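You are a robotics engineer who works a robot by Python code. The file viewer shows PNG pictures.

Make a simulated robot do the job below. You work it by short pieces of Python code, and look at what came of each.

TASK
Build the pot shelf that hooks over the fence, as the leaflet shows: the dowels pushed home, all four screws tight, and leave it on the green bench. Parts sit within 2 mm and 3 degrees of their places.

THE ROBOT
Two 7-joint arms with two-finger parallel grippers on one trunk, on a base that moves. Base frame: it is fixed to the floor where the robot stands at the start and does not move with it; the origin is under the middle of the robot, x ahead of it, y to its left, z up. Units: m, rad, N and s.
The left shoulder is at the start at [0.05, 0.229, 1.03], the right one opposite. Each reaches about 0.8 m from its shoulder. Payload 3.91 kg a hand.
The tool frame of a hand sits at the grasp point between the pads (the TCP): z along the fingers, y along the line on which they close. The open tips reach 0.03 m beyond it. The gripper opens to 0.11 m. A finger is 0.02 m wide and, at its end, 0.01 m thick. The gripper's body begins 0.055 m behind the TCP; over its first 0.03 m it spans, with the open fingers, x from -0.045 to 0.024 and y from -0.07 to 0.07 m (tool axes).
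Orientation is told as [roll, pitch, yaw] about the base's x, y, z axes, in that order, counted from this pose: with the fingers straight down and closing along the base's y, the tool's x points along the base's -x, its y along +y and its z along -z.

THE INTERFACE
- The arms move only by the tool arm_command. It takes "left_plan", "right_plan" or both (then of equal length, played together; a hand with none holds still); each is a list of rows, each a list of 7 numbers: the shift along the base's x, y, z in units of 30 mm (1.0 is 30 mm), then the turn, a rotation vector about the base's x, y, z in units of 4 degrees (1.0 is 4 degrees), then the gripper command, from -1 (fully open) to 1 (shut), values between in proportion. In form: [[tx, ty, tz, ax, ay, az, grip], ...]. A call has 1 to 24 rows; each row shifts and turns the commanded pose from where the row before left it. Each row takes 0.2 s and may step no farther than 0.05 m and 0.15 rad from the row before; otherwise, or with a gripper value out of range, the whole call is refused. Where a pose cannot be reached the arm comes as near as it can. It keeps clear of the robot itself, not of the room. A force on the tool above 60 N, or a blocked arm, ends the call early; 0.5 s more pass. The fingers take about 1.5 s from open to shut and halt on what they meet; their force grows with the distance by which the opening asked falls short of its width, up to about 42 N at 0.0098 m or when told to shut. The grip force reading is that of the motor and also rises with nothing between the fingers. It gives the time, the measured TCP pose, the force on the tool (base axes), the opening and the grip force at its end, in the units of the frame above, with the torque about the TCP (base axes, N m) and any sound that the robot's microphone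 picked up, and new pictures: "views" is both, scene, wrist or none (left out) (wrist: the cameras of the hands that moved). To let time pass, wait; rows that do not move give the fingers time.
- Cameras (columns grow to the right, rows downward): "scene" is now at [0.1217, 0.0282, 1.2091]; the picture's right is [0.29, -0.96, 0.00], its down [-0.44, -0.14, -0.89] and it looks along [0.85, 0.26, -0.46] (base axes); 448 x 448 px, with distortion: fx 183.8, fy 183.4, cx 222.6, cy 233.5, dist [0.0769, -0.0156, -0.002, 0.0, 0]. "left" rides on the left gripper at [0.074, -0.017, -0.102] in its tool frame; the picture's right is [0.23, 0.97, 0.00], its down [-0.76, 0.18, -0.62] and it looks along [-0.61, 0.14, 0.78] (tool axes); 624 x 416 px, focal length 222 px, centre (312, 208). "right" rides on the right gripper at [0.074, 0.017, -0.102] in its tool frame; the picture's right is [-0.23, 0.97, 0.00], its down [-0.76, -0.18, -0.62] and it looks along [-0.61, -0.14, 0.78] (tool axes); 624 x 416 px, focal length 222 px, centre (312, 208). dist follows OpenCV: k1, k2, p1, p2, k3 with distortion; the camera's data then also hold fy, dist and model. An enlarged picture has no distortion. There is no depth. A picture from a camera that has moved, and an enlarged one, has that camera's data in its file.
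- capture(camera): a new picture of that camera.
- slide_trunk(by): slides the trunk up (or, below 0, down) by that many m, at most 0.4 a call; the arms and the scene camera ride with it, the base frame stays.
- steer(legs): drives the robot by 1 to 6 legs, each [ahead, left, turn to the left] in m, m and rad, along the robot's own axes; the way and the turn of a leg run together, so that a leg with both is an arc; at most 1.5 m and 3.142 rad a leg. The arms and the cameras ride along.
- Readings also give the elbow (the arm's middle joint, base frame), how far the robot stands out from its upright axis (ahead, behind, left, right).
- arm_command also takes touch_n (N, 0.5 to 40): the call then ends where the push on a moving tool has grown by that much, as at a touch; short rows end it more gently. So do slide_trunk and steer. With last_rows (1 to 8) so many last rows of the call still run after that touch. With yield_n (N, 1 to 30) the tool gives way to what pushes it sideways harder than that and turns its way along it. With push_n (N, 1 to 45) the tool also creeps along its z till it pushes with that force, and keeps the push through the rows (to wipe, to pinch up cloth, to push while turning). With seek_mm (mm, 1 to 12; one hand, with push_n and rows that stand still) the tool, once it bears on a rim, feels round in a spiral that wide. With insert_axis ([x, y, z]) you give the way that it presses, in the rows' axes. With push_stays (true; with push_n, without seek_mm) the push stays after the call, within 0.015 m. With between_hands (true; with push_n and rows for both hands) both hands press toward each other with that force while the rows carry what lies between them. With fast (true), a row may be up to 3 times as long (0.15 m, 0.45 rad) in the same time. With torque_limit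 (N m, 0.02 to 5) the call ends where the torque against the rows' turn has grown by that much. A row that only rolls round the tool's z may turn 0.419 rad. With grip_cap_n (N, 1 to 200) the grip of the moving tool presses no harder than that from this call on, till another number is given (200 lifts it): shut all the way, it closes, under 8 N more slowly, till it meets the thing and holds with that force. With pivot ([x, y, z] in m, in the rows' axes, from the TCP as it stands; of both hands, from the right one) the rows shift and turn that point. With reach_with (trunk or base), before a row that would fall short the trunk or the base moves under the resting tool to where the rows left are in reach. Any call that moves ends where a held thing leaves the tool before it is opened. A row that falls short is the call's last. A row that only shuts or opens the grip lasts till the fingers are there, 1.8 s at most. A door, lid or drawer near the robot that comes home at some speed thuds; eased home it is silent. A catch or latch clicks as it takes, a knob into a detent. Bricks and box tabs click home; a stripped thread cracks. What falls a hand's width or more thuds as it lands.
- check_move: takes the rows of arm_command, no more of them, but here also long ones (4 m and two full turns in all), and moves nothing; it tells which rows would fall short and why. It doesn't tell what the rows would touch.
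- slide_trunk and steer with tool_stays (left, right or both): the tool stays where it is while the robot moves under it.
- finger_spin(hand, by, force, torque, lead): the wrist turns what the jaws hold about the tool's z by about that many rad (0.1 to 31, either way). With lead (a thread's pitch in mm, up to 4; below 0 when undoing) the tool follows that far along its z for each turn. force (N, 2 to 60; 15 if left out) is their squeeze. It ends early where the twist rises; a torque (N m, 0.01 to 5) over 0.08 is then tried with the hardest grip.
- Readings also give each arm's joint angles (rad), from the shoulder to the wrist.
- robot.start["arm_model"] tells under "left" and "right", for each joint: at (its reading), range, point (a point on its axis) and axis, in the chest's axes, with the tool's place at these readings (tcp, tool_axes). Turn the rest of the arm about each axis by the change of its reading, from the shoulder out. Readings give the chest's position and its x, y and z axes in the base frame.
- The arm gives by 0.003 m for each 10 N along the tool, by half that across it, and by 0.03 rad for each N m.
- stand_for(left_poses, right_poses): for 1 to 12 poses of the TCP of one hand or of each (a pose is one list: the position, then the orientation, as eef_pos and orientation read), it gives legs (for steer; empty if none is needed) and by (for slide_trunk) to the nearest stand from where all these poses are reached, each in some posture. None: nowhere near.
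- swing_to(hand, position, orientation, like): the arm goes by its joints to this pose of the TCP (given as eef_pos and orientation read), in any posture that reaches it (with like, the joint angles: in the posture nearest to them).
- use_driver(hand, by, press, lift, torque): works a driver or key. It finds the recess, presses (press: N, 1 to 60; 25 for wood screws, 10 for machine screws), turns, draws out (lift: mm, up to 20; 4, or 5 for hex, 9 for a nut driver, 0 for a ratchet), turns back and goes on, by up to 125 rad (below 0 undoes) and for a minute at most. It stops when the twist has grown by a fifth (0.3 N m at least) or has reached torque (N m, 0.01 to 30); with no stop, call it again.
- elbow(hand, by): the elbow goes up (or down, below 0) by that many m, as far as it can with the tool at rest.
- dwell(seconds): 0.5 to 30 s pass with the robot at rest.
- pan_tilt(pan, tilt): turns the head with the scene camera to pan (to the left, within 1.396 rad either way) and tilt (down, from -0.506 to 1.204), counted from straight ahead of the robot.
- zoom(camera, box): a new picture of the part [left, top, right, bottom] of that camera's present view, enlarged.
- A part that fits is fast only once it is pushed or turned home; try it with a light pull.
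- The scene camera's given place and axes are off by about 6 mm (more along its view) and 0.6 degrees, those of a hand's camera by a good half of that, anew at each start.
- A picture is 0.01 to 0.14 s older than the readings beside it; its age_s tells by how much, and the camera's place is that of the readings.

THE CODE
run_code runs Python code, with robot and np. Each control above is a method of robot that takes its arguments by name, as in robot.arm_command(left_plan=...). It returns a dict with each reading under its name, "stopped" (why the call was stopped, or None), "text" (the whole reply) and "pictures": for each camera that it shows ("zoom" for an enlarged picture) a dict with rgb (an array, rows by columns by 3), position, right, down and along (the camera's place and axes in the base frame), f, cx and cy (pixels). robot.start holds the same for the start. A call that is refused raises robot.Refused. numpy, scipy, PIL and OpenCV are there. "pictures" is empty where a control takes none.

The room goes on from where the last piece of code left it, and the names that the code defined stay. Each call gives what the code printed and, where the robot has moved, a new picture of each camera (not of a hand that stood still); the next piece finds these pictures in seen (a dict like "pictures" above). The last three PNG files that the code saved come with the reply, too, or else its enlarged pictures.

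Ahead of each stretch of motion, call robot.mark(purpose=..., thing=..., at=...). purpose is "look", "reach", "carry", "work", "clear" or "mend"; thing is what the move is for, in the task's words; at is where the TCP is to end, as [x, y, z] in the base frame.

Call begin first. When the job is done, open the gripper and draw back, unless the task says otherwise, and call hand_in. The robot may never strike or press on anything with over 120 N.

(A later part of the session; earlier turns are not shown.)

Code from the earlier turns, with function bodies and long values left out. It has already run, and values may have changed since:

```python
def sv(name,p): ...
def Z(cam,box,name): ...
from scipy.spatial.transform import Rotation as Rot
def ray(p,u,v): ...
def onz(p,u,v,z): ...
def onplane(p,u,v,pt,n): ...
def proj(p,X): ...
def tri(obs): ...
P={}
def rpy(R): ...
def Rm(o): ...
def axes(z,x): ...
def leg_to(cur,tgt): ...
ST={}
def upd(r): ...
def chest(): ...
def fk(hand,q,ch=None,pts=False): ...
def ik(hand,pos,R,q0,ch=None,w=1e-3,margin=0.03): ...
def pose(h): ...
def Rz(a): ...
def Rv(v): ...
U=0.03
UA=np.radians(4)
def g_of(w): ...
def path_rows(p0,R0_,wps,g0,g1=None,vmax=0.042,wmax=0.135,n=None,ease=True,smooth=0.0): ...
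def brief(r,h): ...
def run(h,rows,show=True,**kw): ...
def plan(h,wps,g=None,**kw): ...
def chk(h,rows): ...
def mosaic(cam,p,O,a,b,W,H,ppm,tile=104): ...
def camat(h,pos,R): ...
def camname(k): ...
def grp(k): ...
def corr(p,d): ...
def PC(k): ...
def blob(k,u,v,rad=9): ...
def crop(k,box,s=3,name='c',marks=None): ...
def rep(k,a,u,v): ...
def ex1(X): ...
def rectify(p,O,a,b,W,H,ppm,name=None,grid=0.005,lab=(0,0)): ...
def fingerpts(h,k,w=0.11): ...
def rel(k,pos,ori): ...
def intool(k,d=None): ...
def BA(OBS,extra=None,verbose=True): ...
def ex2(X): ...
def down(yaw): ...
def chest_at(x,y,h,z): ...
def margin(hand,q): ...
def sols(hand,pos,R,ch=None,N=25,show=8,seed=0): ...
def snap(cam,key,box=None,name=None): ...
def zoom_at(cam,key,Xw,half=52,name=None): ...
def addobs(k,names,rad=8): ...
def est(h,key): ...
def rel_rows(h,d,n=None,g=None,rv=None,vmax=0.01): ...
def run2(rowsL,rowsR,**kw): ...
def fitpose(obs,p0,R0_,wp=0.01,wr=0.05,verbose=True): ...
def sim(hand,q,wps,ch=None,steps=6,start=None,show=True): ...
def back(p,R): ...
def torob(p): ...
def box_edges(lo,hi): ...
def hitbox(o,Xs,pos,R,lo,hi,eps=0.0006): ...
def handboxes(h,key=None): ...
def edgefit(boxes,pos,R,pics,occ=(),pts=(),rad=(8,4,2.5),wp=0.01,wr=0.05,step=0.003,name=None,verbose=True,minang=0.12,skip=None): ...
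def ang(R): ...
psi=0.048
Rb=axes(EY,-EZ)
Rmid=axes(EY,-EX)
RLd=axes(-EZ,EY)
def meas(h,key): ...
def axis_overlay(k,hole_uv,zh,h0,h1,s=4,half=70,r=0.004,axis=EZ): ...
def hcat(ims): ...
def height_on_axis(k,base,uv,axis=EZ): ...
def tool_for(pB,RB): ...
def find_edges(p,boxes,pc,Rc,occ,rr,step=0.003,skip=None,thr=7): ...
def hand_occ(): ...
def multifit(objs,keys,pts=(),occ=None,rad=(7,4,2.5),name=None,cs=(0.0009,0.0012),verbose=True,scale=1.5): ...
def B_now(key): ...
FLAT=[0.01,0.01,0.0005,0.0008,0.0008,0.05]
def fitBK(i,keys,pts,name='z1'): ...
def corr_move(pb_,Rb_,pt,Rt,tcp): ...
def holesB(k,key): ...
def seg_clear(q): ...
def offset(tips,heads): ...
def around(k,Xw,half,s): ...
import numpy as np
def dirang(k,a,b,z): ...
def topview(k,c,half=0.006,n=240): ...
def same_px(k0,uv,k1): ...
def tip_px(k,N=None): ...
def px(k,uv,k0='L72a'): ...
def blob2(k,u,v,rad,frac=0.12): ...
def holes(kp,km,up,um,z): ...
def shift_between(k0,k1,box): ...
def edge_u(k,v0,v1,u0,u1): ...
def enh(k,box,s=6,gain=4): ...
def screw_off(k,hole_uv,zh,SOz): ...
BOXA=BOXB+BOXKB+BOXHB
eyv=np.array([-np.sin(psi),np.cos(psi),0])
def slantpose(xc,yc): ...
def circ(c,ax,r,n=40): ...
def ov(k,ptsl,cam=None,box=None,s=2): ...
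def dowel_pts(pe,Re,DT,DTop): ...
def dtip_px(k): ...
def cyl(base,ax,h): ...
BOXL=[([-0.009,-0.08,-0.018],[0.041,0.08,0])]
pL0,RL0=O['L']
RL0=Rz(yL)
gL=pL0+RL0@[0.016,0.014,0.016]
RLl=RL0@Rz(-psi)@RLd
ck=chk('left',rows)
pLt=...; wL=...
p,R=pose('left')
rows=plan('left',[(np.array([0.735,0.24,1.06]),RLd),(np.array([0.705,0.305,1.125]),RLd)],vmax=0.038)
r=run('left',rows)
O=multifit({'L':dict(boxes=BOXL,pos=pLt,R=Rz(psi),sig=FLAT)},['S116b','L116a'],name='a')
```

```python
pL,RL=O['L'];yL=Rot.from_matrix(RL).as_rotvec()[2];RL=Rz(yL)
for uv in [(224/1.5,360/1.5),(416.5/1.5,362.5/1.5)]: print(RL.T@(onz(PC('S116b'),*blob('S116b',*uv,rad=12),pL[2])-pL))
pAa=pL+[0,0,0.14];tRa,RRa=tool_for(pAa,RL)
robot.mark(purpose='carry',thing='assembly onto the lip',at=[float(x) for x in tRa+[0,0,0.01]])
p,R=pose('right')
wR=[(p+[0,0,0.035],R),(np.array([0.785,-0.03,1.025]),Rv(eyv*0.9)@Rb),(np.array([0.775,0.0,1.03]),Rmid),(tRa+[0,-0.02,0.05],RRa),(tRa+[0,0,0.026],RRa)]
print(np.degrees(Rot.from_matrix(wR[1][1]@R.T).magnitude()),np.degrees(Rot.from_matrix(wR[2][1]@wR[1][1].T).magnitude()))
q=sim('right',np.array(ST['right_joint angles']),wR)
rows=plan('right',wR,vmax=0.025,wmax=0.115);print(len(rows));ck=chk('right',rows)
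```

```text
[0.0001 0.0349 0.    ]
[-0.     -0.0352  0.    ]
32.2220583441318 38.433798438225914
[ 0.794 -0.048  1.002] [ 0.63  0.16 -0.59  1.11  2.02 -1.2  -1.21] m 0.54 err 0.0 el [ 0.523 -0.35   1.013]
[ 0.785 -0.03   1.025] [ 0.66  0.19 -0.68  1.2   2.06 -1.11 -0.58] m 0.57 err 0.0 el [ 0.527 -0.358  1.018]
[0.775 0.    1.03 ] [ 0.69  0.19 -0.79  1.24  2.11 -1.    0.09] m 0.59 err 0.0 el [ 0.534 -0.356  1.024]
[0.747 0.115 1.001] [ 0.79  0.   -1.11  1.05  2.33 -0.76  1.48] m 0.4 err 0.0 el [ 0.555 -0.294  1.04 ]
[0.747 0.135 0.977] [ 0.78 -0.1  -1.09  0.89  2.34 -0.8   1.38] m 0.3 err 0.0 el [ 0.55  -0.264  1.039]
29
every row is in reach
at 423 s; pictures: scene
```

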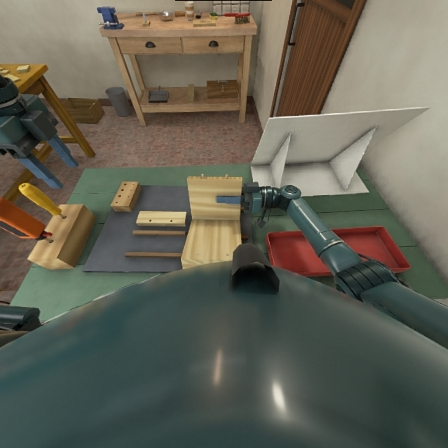

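```python
rows=plan('right',wR,vmax=0.028,wmax=0.14,n=24);a_=np.array(rows);print(np.linalg.norm(a_[:,3:6],axis=1).max()*UA,np.linalg.norm(a_[:,:3],axis=1).max()*U)
r=run('right',rows)
snap('left','L117');snap('right','R117');snap('scene','S117')
zoom_at('scene','S117b',np.array([0.79,0.17,0.98]),half=62);zoom_at('scene','S117c',pL+[0,0,0.015],half=34);zoom_at('left','L117a',pL+[0.01,0.05,0.04],half=100)
pB,RB=B_now('R117')
O=multifit({'L':dict(boxes=BOXL,pos=pL,R=RL,sig=[0.001]*3+[0.001]*3),'A':dict(boxes=BOXA,pos=pB,R=RB,sig=[0.003]*3+[0.03]*3)},['S117b','S117c','L117a','R117'],name='a')
pA,RA=O['A'];print(Rot.from_matrix(RA@O['L'][1].T).as_rotvec(),[ (O['L'][1].T@(pA+RA@[0,yy,-0.15]-O['L'][0])*1000).round(1) for yy in (0.035,-0.035)])
```

```text
0.13689889864742513 0.021576843867643625
t=428.8 stop=None 
 right pos=[0.7476, 0.1369, 0.9743] ori=[-1.457, 1.537, -2.97] F=[-0.2, -0.3, -8.2] M=[-0.29, 0.67, -0.01] w=0.0176 gf=42.3 q=[0.763, -0.105, -1.056, 0.887, 2.304, -0.817, 1.414] el=[0.5445, -0.2617, 1.0307]
 extra {"right joints allow a turn about the tool's z of": [1.745, -4.538]}
n 1372 med 0.28 {'L117': [0.7, 0.9, -0.5, 1.1, 0.3, -0.8], 'R117': [0.4, 0.6, 0.3, -0.9, -0.1, 0.4], 'S117': [0.4, 1.0, -2.4, 0.5, 0.7, -0.5]}
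L [0.7459 0.1704 0.8883] moved [ 1.1  1.  -2.   0.2 -0.1 -0.1] sd [0.53 0.56 0.56 0.97 1.   0.86]
A [0.7488 0.1714 1.0524] moved [ 2.2  0.1 -0.6  0.6 29.7  0.1] sd [0.48 0.54 0.49 1.13 1.08 1.21]
[0.0002 0.05   0.0019] [array([-4.6, 36.3, 14.4]), array([ -4.5, -33.7,  14.2])]
at 429 s; pictures: scene, right, a.png
```

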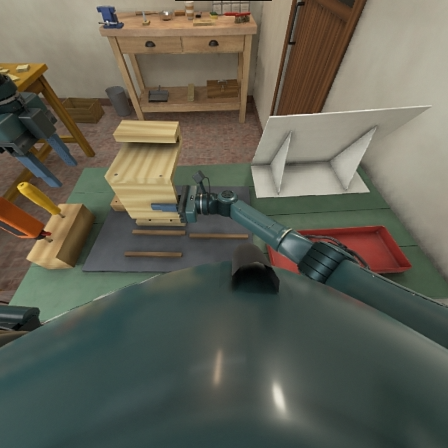

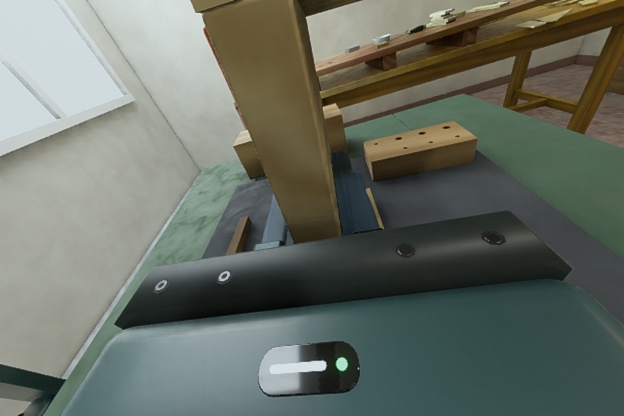

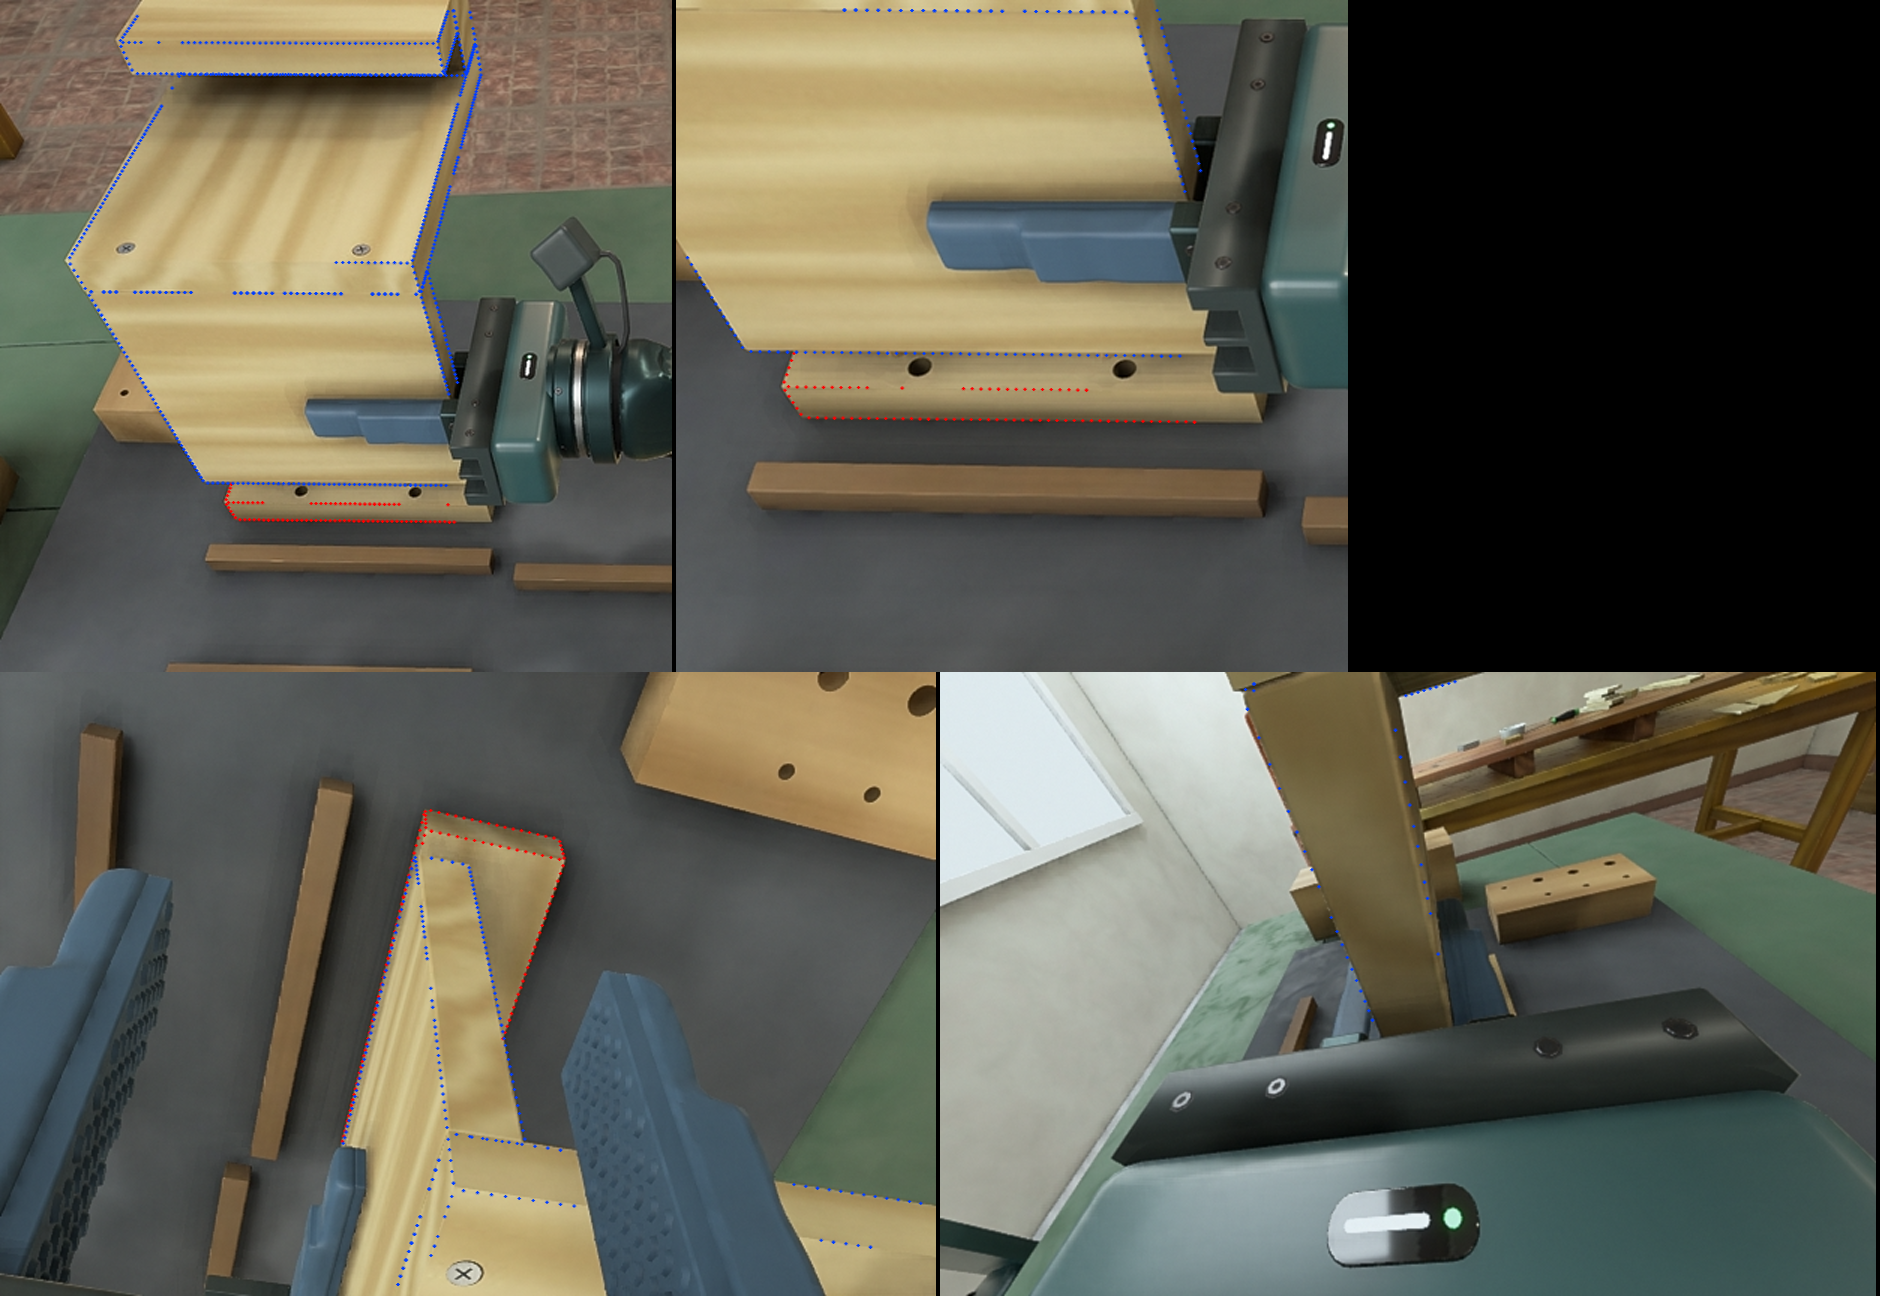

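```python
hpts=[('S117c','L',[0,0.035,0],*blob('S117c',(919-676)/1.5,367/1.5,12)),('S117c','L',[0,-0.035,0],*blob('S117c',(1124-676)/1.5,369/1.5,12))]
for it in range(2):
    O=multifit({'L':dict(boxes=BOXL,pos=pL,R=RL,sig=[0.001]*2+[0.0005]+[0.001]*3),'A':dict(boxes=BOXA,pos=O['A'][0],R=O['A'][1],sig=[0.003]*3+[0.03]*3)},['S117b','S117c','L117a','R117'],pts=hpts*2,rad=(4,2.5,2),name='a' if it else None)
    pA,RA=O['A'];print(Rot.from_matrix(RA@O['L'][1].T).as_rotvec(),[ (O['L'][1].T@(pA+RA@[0,yy,-0.15]-O['L'][0])*1000).round(1) for yy in (0.035,-0.035)])
```

```text
n 1374 med 0.24 {'L117': [0.8, 1.1, -0.5, 0.5, -0.0, -0.9], 'R117': [0.0, 0.2, -0.0, -0.7, -0.2, 0.4], 'S117': [0.1, 0.6, -2.3, 1.0, 0.3, -0.3]}
L [0.7459 0.1703 0.8895] moved [ 1.1  0.9 -0.8  0.4 -0.2  0.1] sd [0.53 0.55 0.4  0.95 0.99 0.85]
A [0.7487 0.1716 1.0533] moved [-0.1  0.2  0.9 -1.9  0.6 -1.1] sd [0.48 0.54 0.38 1.26 1.05 1.18]
[-0.0019  0.0506  0.0007] [array([-4.7, 36.3, 14. ]), array([ -4.6, -33.7,  13.9])]
n 1372 med 0.24 {'L117': [0.8, 1.1, -0.5, 0.4, 0.0, -0.9], 'R117': [-0.1, 0.3, 0.1, -0.4, -0.2, 0.3], 'S117': [0.1, 0.5, -2.3, 0.9, 0.5, -0.4]}
L [0.7459 0.1703 0.8895] moved [ 1.1  0.9 -0.8  0.4 -0.2  0.1] sd [0.53 0.55 0.4  0.95 0.99 0.85]
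A [0.7487 0.1716 1.0533] moved [ 0.  -0.   0.  -0.6 -0.  -0.2] sd [0.48 0.54 0.38 1.19 1.05 1.17]
[-0.0024  0.0506  0.0005] [array([-4.7, 36.2, 14. ]), array([ -4.7, -33.8,  13.9])]
at 429 s; pictures: a.png
```

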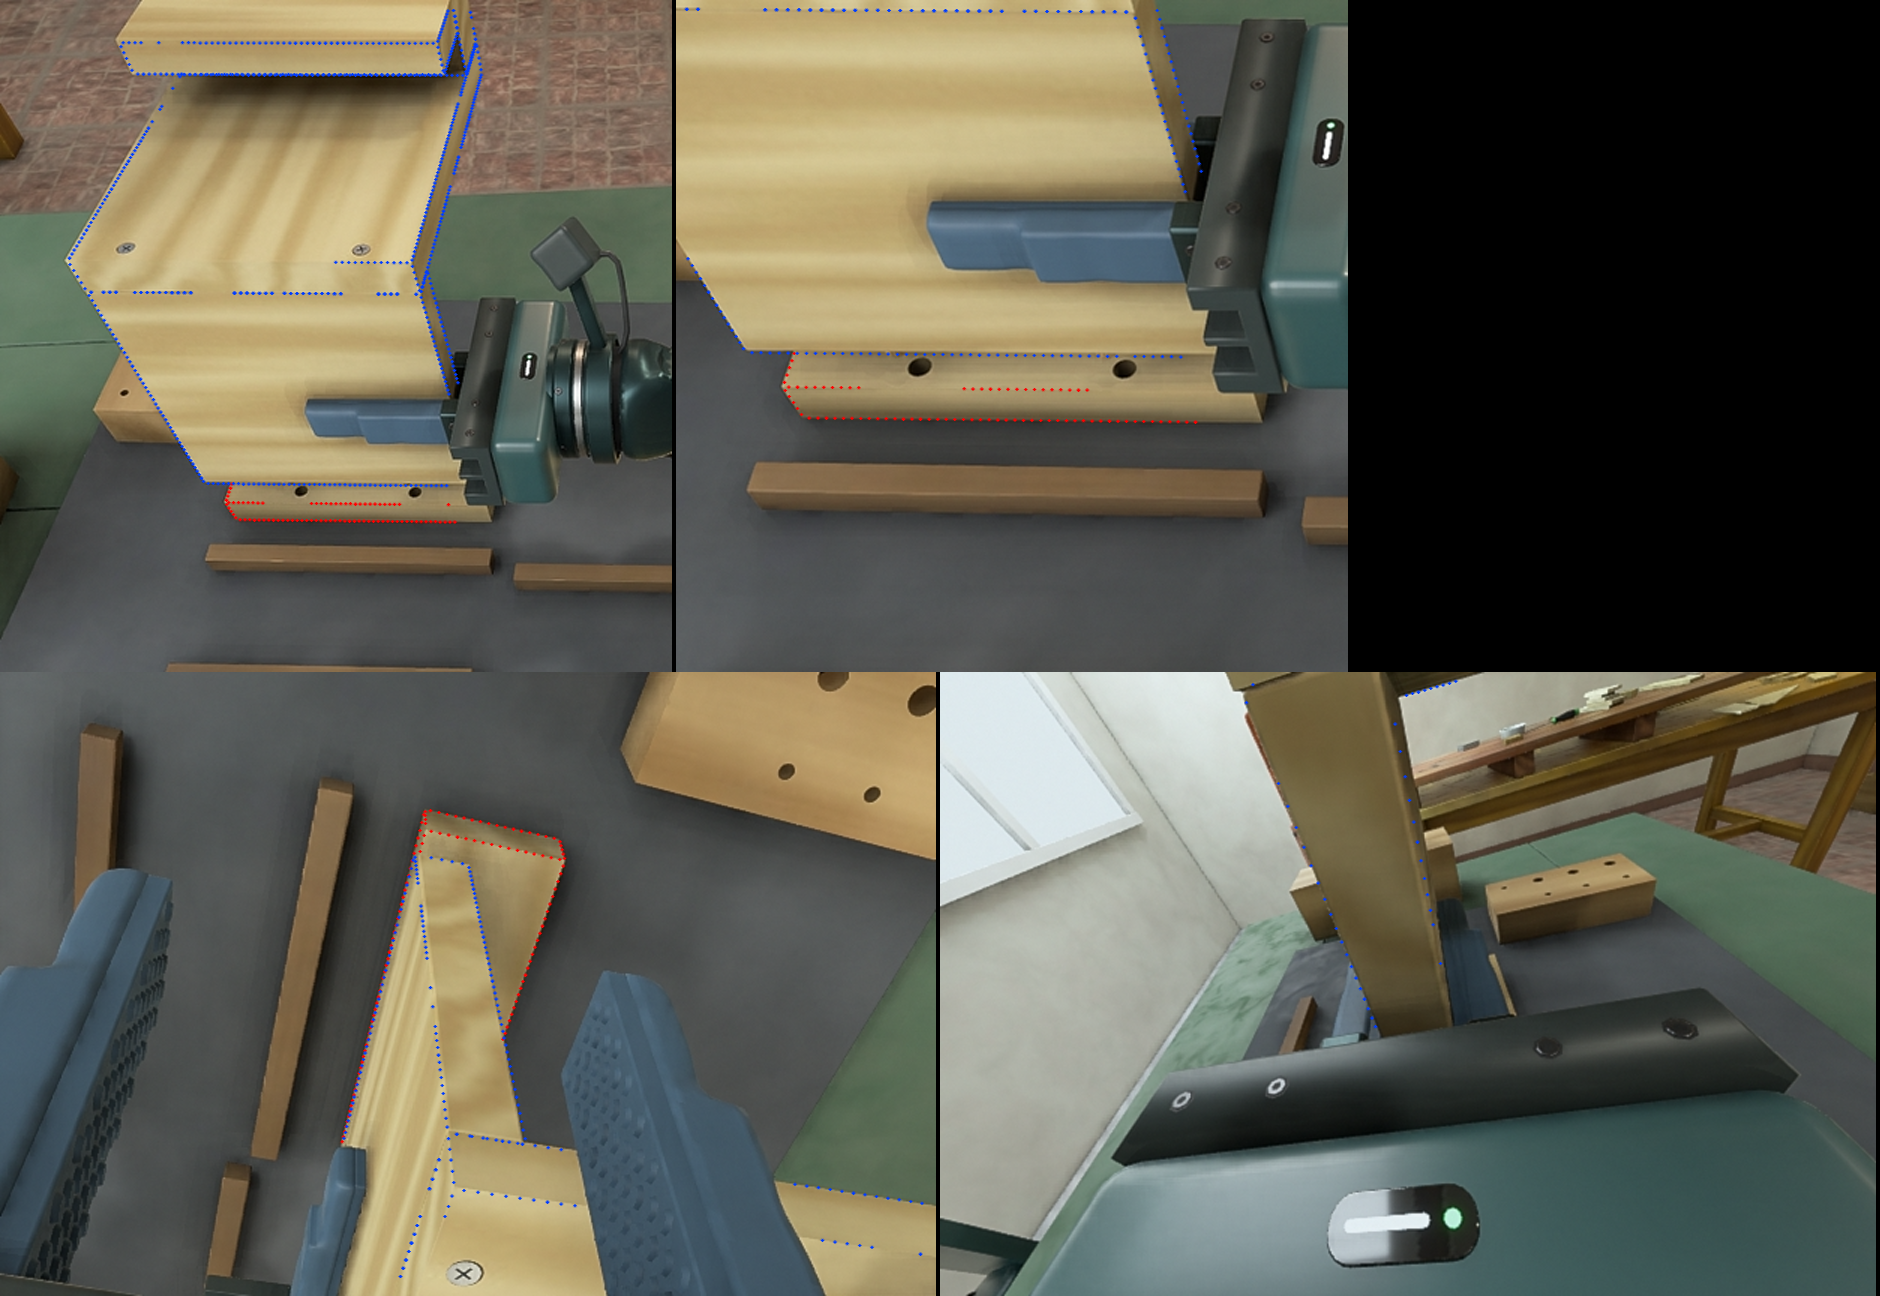

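```python
pL,RL=O['L'][0],Rz(Rot.from_matrix(O['L'][1]).as_rotvec()[2])
tcp=pose('right')[0]
d,rv=corr_move(pA,RA,pL+[0,0,0.15+0.003],RL,tcp);print(d,rv)
pr0,Rr0=pose('right')
r=run('right',rel_rows('right',d,n=4,rv=rv)+[[0,0,0,0,0,0,1.0]])
snap('left','L118');snap('right','R118')
zoom_at('scene','S118b',np.array([0.79,0.17,0.98]),half=62);zoom_at('scene','S118c',pL+[0,0,0.015],half=34);zoom_at('left','L118a',pL+[0.01,0.05,0.04],half=100)
def lipfit(n,p0,R0,hp=(),name='a'):
    global O
    O={'A':(p0,R0)}
    for it in range(2):
        O=multifit({'L':dict(boxes=BOXL,pos=pL,R=RL,sig=[0.001]*2+[0.0005]+[0.001]*2+[0.003]),'A':dict(boxes=BOXA,pos=O['A'][0],R=O['A'][1],sig=[0.003]*3+[0.03]*3)},[f'S{n}b',f'S{n}c',f'L{n}a',f'R{n}'],pts=hp,rad=(5,3,2) if it==0 else (3,2),name=name if it else None,verbose=bool(it))
    pA,RA=O['A'];print('rot',Rot.from_matrix(RA@O['L'][1].T).as_rotvec(),'dowel tips rel. lip',[ (O['L'][1].T@(pA+RA@[0,yy,-0.15]-O['L'][0])*1000).round(1) for yy in (0.035,-0.035)])
    return O
O=lipfit(118,pL+[0,0,0.153],RL)
```

```text
[ 0.0012 -0.0011 -0.0108] [ 0.0021 -0.0504 -0.0004]
t=430.8 stop=None 
 right pos=[0.7484, 0.1353, 0.9658] ori=[1.454, 1.536, -0.06] F=[0.4, -0.6, -7.7] M=[-0.28, 0.63, 0.0] w=0.0176 gf=42.2 q=[0.752, -0.12, -1.033, 0.848, 2.293, -0.841, 1.321] el=[0.547, -0.256, 1.0311]
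 extra {"right joints allow a turn about the tool's z of": [1.92, -4.363]}
n 1351 med 0.15 {'L118': [0.1, 0.8, -0.1, -0.1, -0.1, 0.3], 'R118': [0.4, -0.5, 0.3, 0.1, -0.0, 0.1], 'S118': [-0.1, 0.2, 0.2, -0.1, -0.1, -0.5]}
L [0.7453 0.1701 0.8894] moved [-0.7 -0.2 -0.1 -0.1 -0.1 -0.3] sd [0.52 0.54 0.41 0.98 0.99 1.45]
A [0.7448 0.17   1.0437] moved [ 0.  -0.  -0.   0.1  0.2 -0. ] sd [0.48 0.52 0.4  1.24 1.05 1.17]
rot [ 0.0067 -0.0292  0.0003] dowel tips rel. lip [array([ 3.9, 35.7,  4.6]), array([  4. , -34.3,   4.2])]
at 431 s; pictures: scene, right, a.png
```

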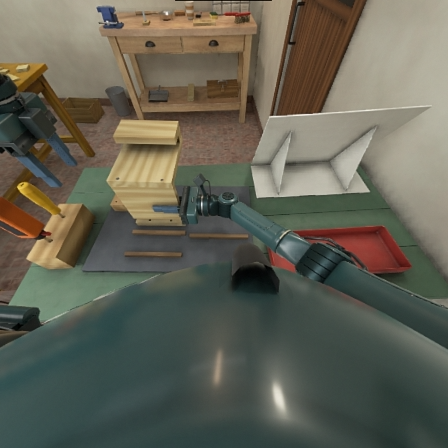

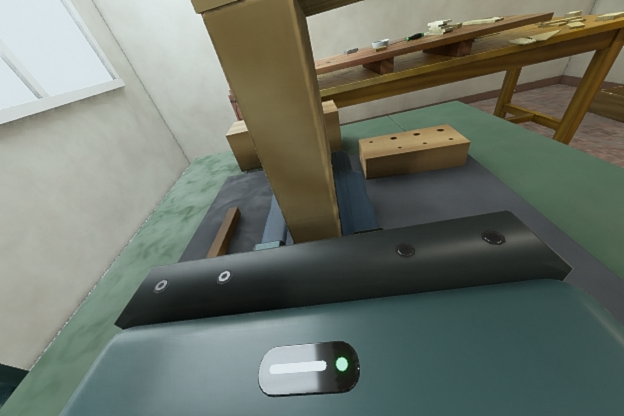

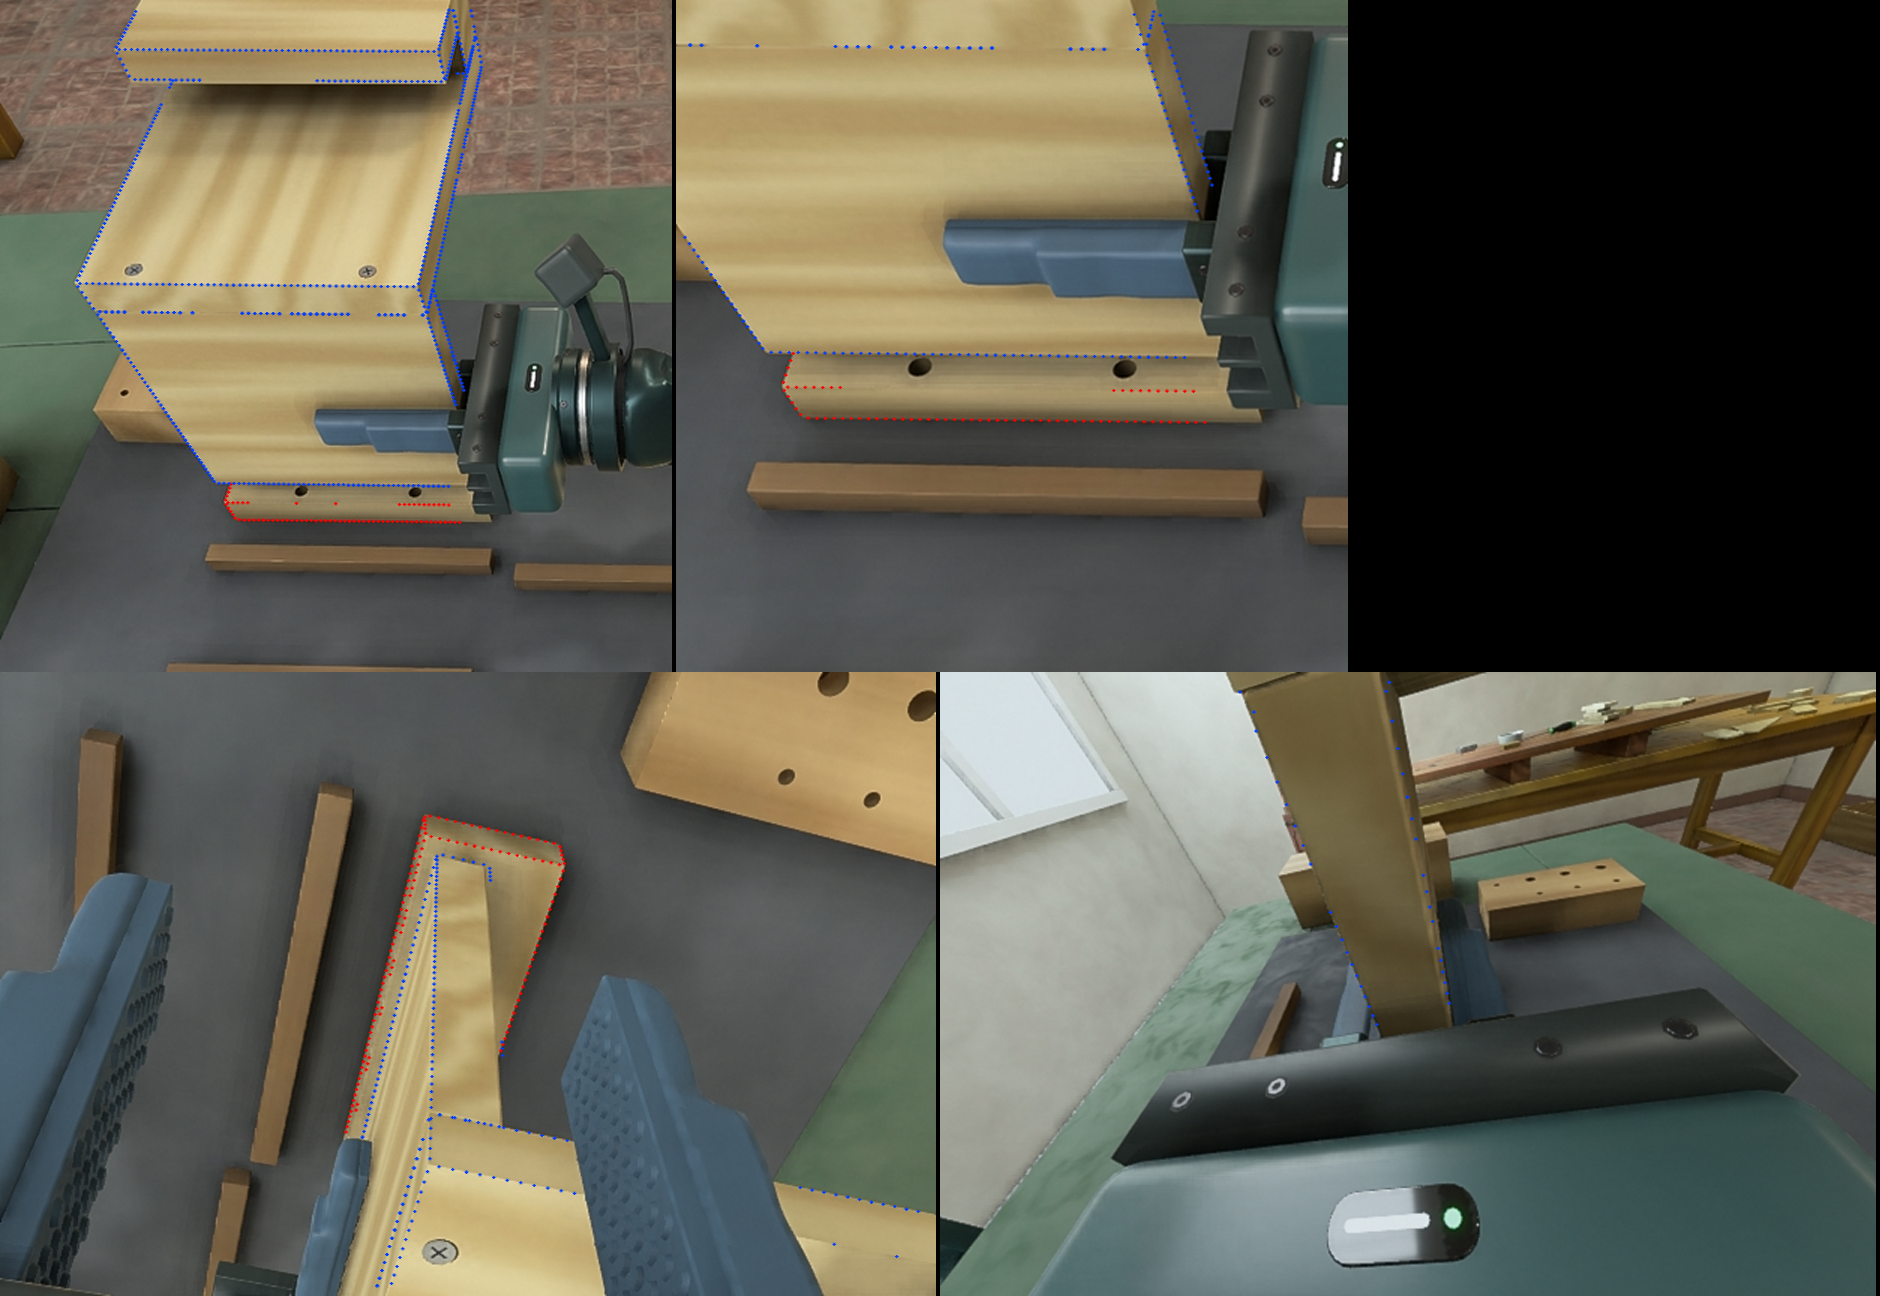

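```python
zoom_at('left','L118d',pL+RL@[0.005,0.08,0.012],half=28);zoom_at('left','L118e',pL+RL@[0.005,0.08,0.16],half=45)
zoom_at('scene','S118d',pL+RL@[0.0,0.065,0.008],half=12)
sv('a',np.vstack([hcat([P['L118d']['rgb'],P['L118e']['rgb']]),np.pad(P['S118d']['rgb'],((0,0),(0,1252-448+4),(0,0)))[:,:hcat([P['L118d']['rgb'],P['L118e']['rgb']]).shape[1]]]))
print(Rot.from_matrix(pose('right')[1]@Rr0.T).as_rotvec())
```

```text
[ 0.0037 -0.068  -0.0009]
at 431 s; pictures: a.png
```

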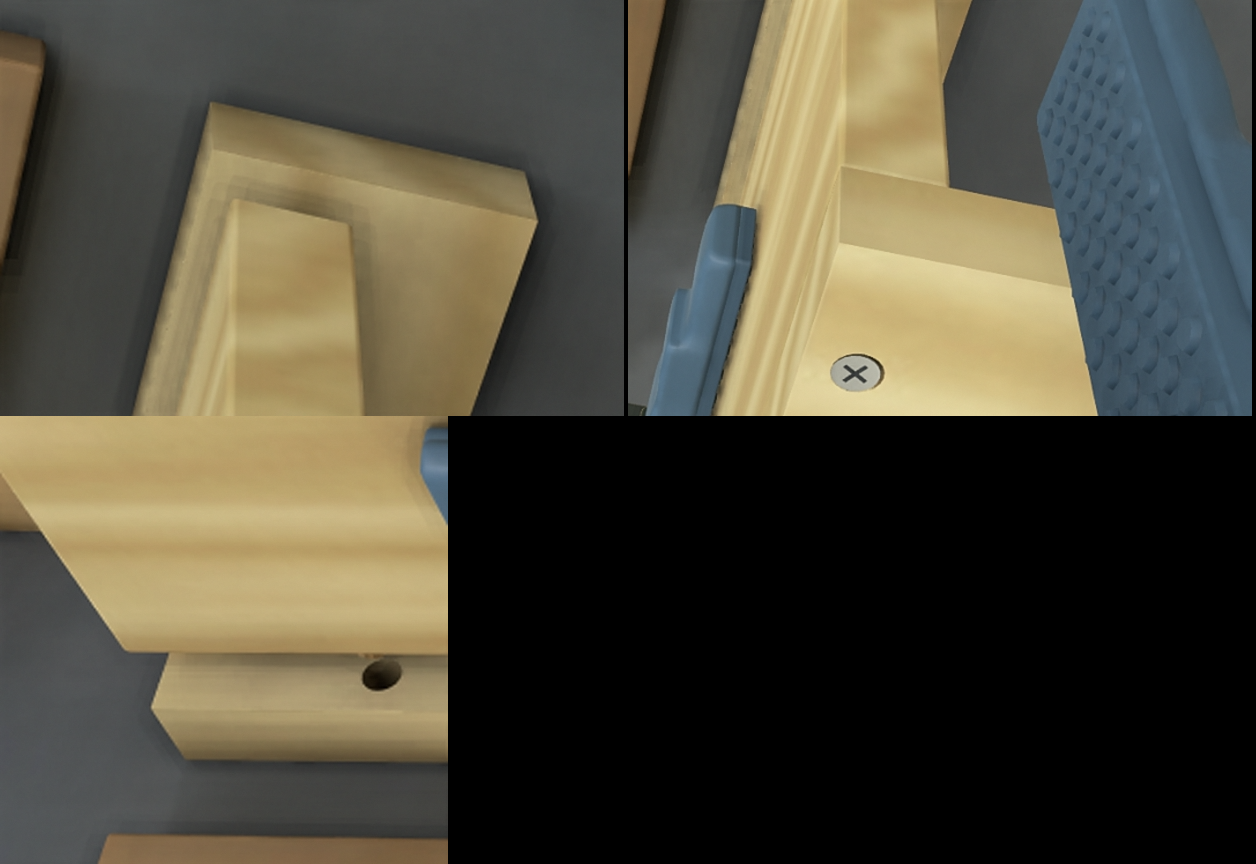

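```python
hp=[('L118d','L',[-0.009,0.08,0],214,149),('L118d','L',[0.041,0.08,0],538,220),('L118d','L',[-0.009,0.08,-0.018],211,102),('L118d','L',[0.041,0.08,-0.018],525,172),
('L118d','A',[-0.009,0.08,-0.14],233.5,197.5),('L118d','A',[0.009,0.08,-0.14],351.5,224),('L118e','A',[-0.009,0.08,0],214,166),('L118e','A',[-0.009,0.08,0.018],212,243),('L118e','A',[0.009,0.08,0],320,187),
('S118d','A',[-0.009,0.08,-0.14],126,236),('S118d','L',[-0.009,0.08,0],152,292),('S118d','L',[-0.009,0.08,-0.018],186,343),('S118d','L',[0,0.035,0],381.5,259)]
O0=O
O=multifit({'L':dict(boxes=BOXL,pos=pL,R=RL,sig=[0.001]*2+[0.0005]+[0.001]*2+[0.003]),'A':dict(boxes=BOXA,pos=O0['A'][0],R=O0['A'][1],sig=[0.003]*3+[0.03]*3)},['S118b','S118c'],pts=hp,rad=(3,2))
pA,RA=O['A'];print('rot',Rot.from_matrix(RA@O['L'][1].T).as_rotvec(),'dowel tips rel. lip',[ (O['L'][1].T@(pA+RA@[0,yy,-0.15]-O['L'][0])*1000).round(1) for yy in (0.035,-0.035)])
c=PC('L118d');z=0.8895+0.0145
print([(RL.T@(onz(c,*uv,zz)-onz(c,214,149,0.8895))*1000).round(1) for uv,zz in [((233.5,197.5),z),((351.5,224),z),((538,220),0.8895)]])
```

```text
n 1012 med 0.22 {'L118': [0.4, 0.9, -2.7, -1.1, -1.0, -0.4], 'S118': [0.7, 0.3, 0.2, -0.0, -1.0, 0.5]}
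L [0.7458 0.1699 0.8888] moved [-0.1 -0.4 -0.7 -0.7 -0.6 -0.5] sd [0.59 0.59 0.41 0.92 0.95 1.28]
A [0.7448 0.1694 1.0439] moved [ 0.1 -0.6  0.2 -2.9  3.5  0.3] sd [0.56 0.57 0.41 0.9  0.9  1.25]
rot [ 0.0043 -0.0252  0.0008] dowel tips rel. lip [array([ 2.8, 34.9,  5.2]), array([  2.9, -35.1,   5. ])]
[array([ 2.7, -0.4, 14.5]), array([20.1, -0.5, 14.5]), array([49.5,  0. ,  0. ])]
at 431 s; pictures: none, as the robot has not moved
```

```python
pL,RL=O['L'][0],Rz(Rot.from_matrix(O['L'][1]).as_rotvec()[2])
tcp=pose('right')[0]
d,rv=corr_move(pA,RA,pL+[0,0,0.15+0.003],RL,tcp);print(d,rv)
pr0,Rr0=pose('right')
r=run('right',rel_rows('right',d,n=3,rv=rv*0.85)+[[0,0,0,0,0,0,1.0]])
print(Rot.from_matrix(pose('right')[1]@Rr0.T).as_rotvec())
def lipshots(n):
    snap('left',f'L{n}');snap('right',f'R{n}')
    zoom_at('scene',f'S{n}b',np.array([0.79,0.17,0.98]),half=62);zoom_at('scene',f'S{n}c',pL+[0,0,0.015],half=34)
    zoom_at('left',f'L{n}d',pL+RL@[0.005,0.08,0.012],half=28);zoom_at('left',f'L{n}e',pL+RL@[0.005,0.08,0.16],half=45)
    zoom_at('scene',f'S{n}d',pL+RL@[0.0,0.065,0.008],half=12);zoom_at('scene',f'S{n}e',pL+RL@[0.0,-0.035,0.004],half=12)
    a=hcat([P[f'L{n}d']['rgb'],P[f'L{n}e']['rgb']]);b=hcat([P[f'S{n}d']['rgb'],P[f'S{n}e']['rgb']])
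    sv('a',np.vstack([a,np.pad(b,((0,0),(0,a.shape[1]-b.shape[1]),(0,0)))]))
lipshots(119)
```

```text
[-0.001   0.0002 -0.002 ] [-0.0036  0.0258 -0.0008]
t=432.0 stop=None 
 right pos=[0.7467, 0.1351, 0.9639] ori=[1.156, 1.554, -0.361] F=[-0.6, -0.2, -7.1] M=[-0.27, 0.66, 0.03] w=0.0176 gf=42.7 q=[0.749, -0.12, -1.035, 0.845, 2.293, -0.84, 1.335] el=[0.5442, -0.2547, 1.0296]
 extra {"right joints allow a turn about the tool's z of": [1.745, -4.363]}
[-0.0038  0.019  -0.0031]
at 432 s; pictures: scene, right, a.png
```

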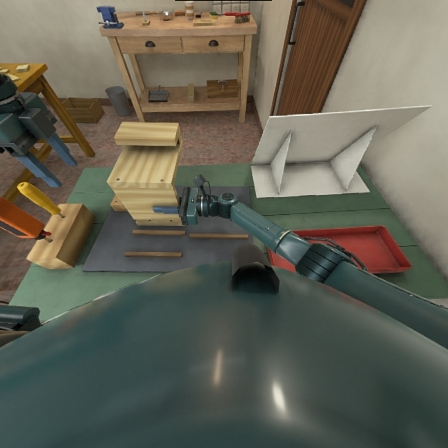

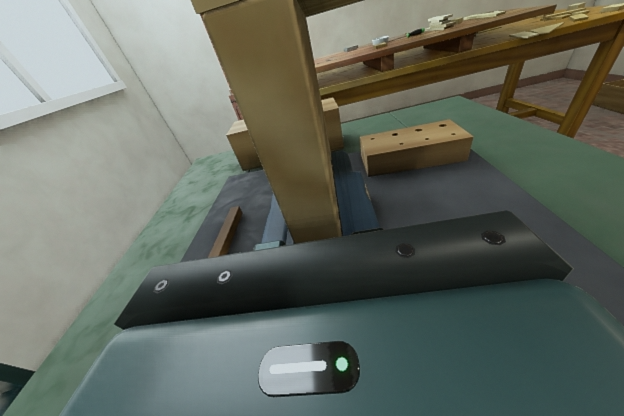

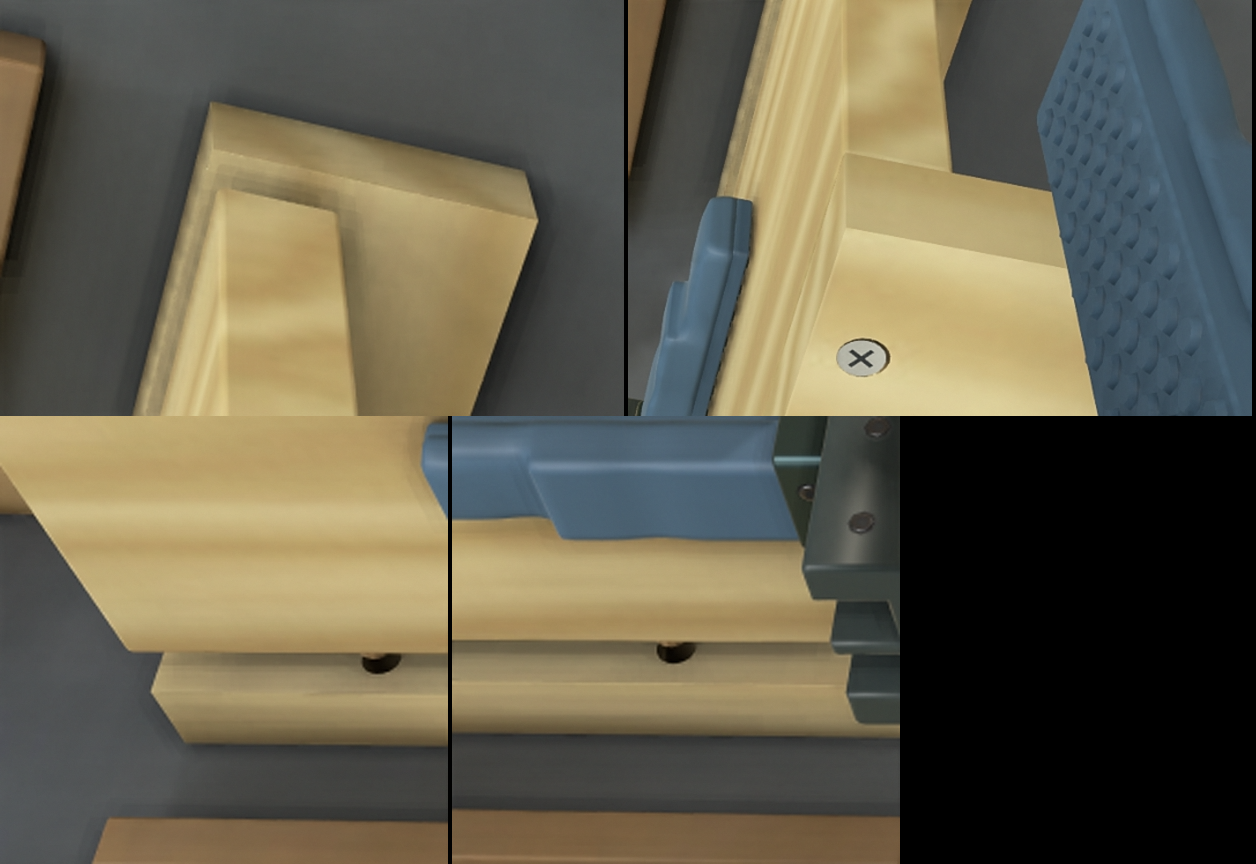

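```python
n=119
hp=[(f'L{n}d','L',[-0.009,0.08,0],214,149),(f'L{n}d','L',[0.041,0.08,0],538,220),(f'L{n}d','L',[-0.009,0.08,-0.018],211,102),(f'L{n}d','L',[0.041,0.08,-0.018],525,172),
(f'L{n}d','A',[-0.009,0.08,-0.14],220.5,187.5),(f'L{n}d','A',[0.009,0.08,-0.14],337.5,210.5),(f'L{n}e','A',[-0.009,0.08,0],218,152),(f'L{n}e','A',[-0.009,0.08,0.018],218,228),(f'L{n}e','A',[0.009,0.08,0],324,172),
(f'S{n}d','A',[-0.009,0.08,-0.14],130,236),(f'S{n}d','L',[-0.009,0.08,0],152.5,276),(f'S{n}d','L',[-0.009,0.08,-0.018],186,326),(f'S{n}d','L',[0,0.035,0],381,243.5),(f'S{n}e','L',[0,-0.035,0],224,233)]
O=multifit({'L':dict(boxes=BOXL,pos=pL,R=RL,sig=[0.001]*2+[0.0005]+[0.001]*2+[0.003]),'A':dict(boxes=BOXA,pos=pL+[0,0,0.153],R=RL,sig=[0.003]*3+[0.03]*3)},[f'S{n}b',f'S{n}c'],pts=hp,rad=(4,3,2))
pA,RA=O['A'];print('rot',Rot.from_matrix(RA@O['L'][1].T).as_rotvec(),'dowel tips rel. lip',[ (O['L'][1].T@(pA+RA@[0,yy,-0.15]-O['L'][0])*1000).round(1) for yy in (0.035,-0.035)])
sv('a',hcat([crop('S119d',(350,220,415,270),8,None),crop('S119e',(192,210,257,260),8,None)]))
```

```text
n 1098 med 0.3 {'L119': [0.1, 0.6, -2.0, -1.4, -1.1, 0.8], 'S119': [0.8, -0.1, 0.7, -0.8, -1.2, -0.4]}
L [0.7455 0.1698 0.8884] moved [-0.4 -0.2 -0.4 -0.3 -0.7 -1.8] sd [0.59 0.59 0.41 0.89 0.95 1.21]
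A [0.745  0.1701 1.041 ] moved [-0.8  0.2 -0.8 -2.8 -9.5  1.7] sd [0.56 0.57 0.41 0.88 0.9  1.23]
rot [-0.0026 -0.0088  0.0034] dowel tips rel. lip [array([ 0.9, 34.8,  2.5]), array([  1.1, -35.2,   2.7])]
at 432 s; pictures: a.png
```

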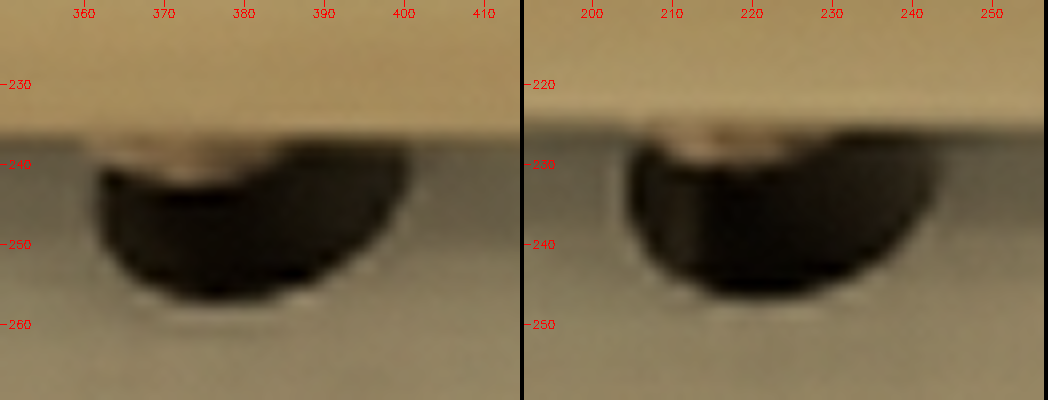

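```python
robot.mark(purpose='work',thing='dowels into the lip',at=[0.7465,0.1353,0.956])
r=run('right',rel_rows('right',[-0.0004,0.0001,-0.0005],n=1,rv=[0.001,0.008,-0.002])+rel_rows('right',[0,0,-0.013],n=8),touch_n=12)
r=upd(robot.dwell(seconds=0.5));print(r['right_mean force'],r['right_moment'])
lipshots(120)
```

```text
t=434.5 stop=stopped in row 9 (right hand): the force on the tool changed by as much as was asked; the commanded pose now lies on the row's line, as far along as the tool got 
 right pos=[0.7464, 0.135, 0.9561] ori=[1.468, 1.563, -0.05] F=[-0.1, -0.9, -3.5] M=[-0.2, 0.71, 0.0] w=0.0176 gf=42.0 q=[0.742, -0.134, -1.018, 0.805, 2.297, -0.864, 1.311] el=[0.5425, -0.2508, 1.0291]
 extra {"right joints allow a turn about the tool's z of": [1.92, -4.363], 'stopped in row 9 (right hand)': "the force on the tool changed by as much as was asked; the commanded pose now lies on the row's line, as far along as the tool got"}
[-0.08, -1.66, -3.12] [-0.23, 0.66, 0.06]
at 435 s; pictures: scene, right, a.png
```

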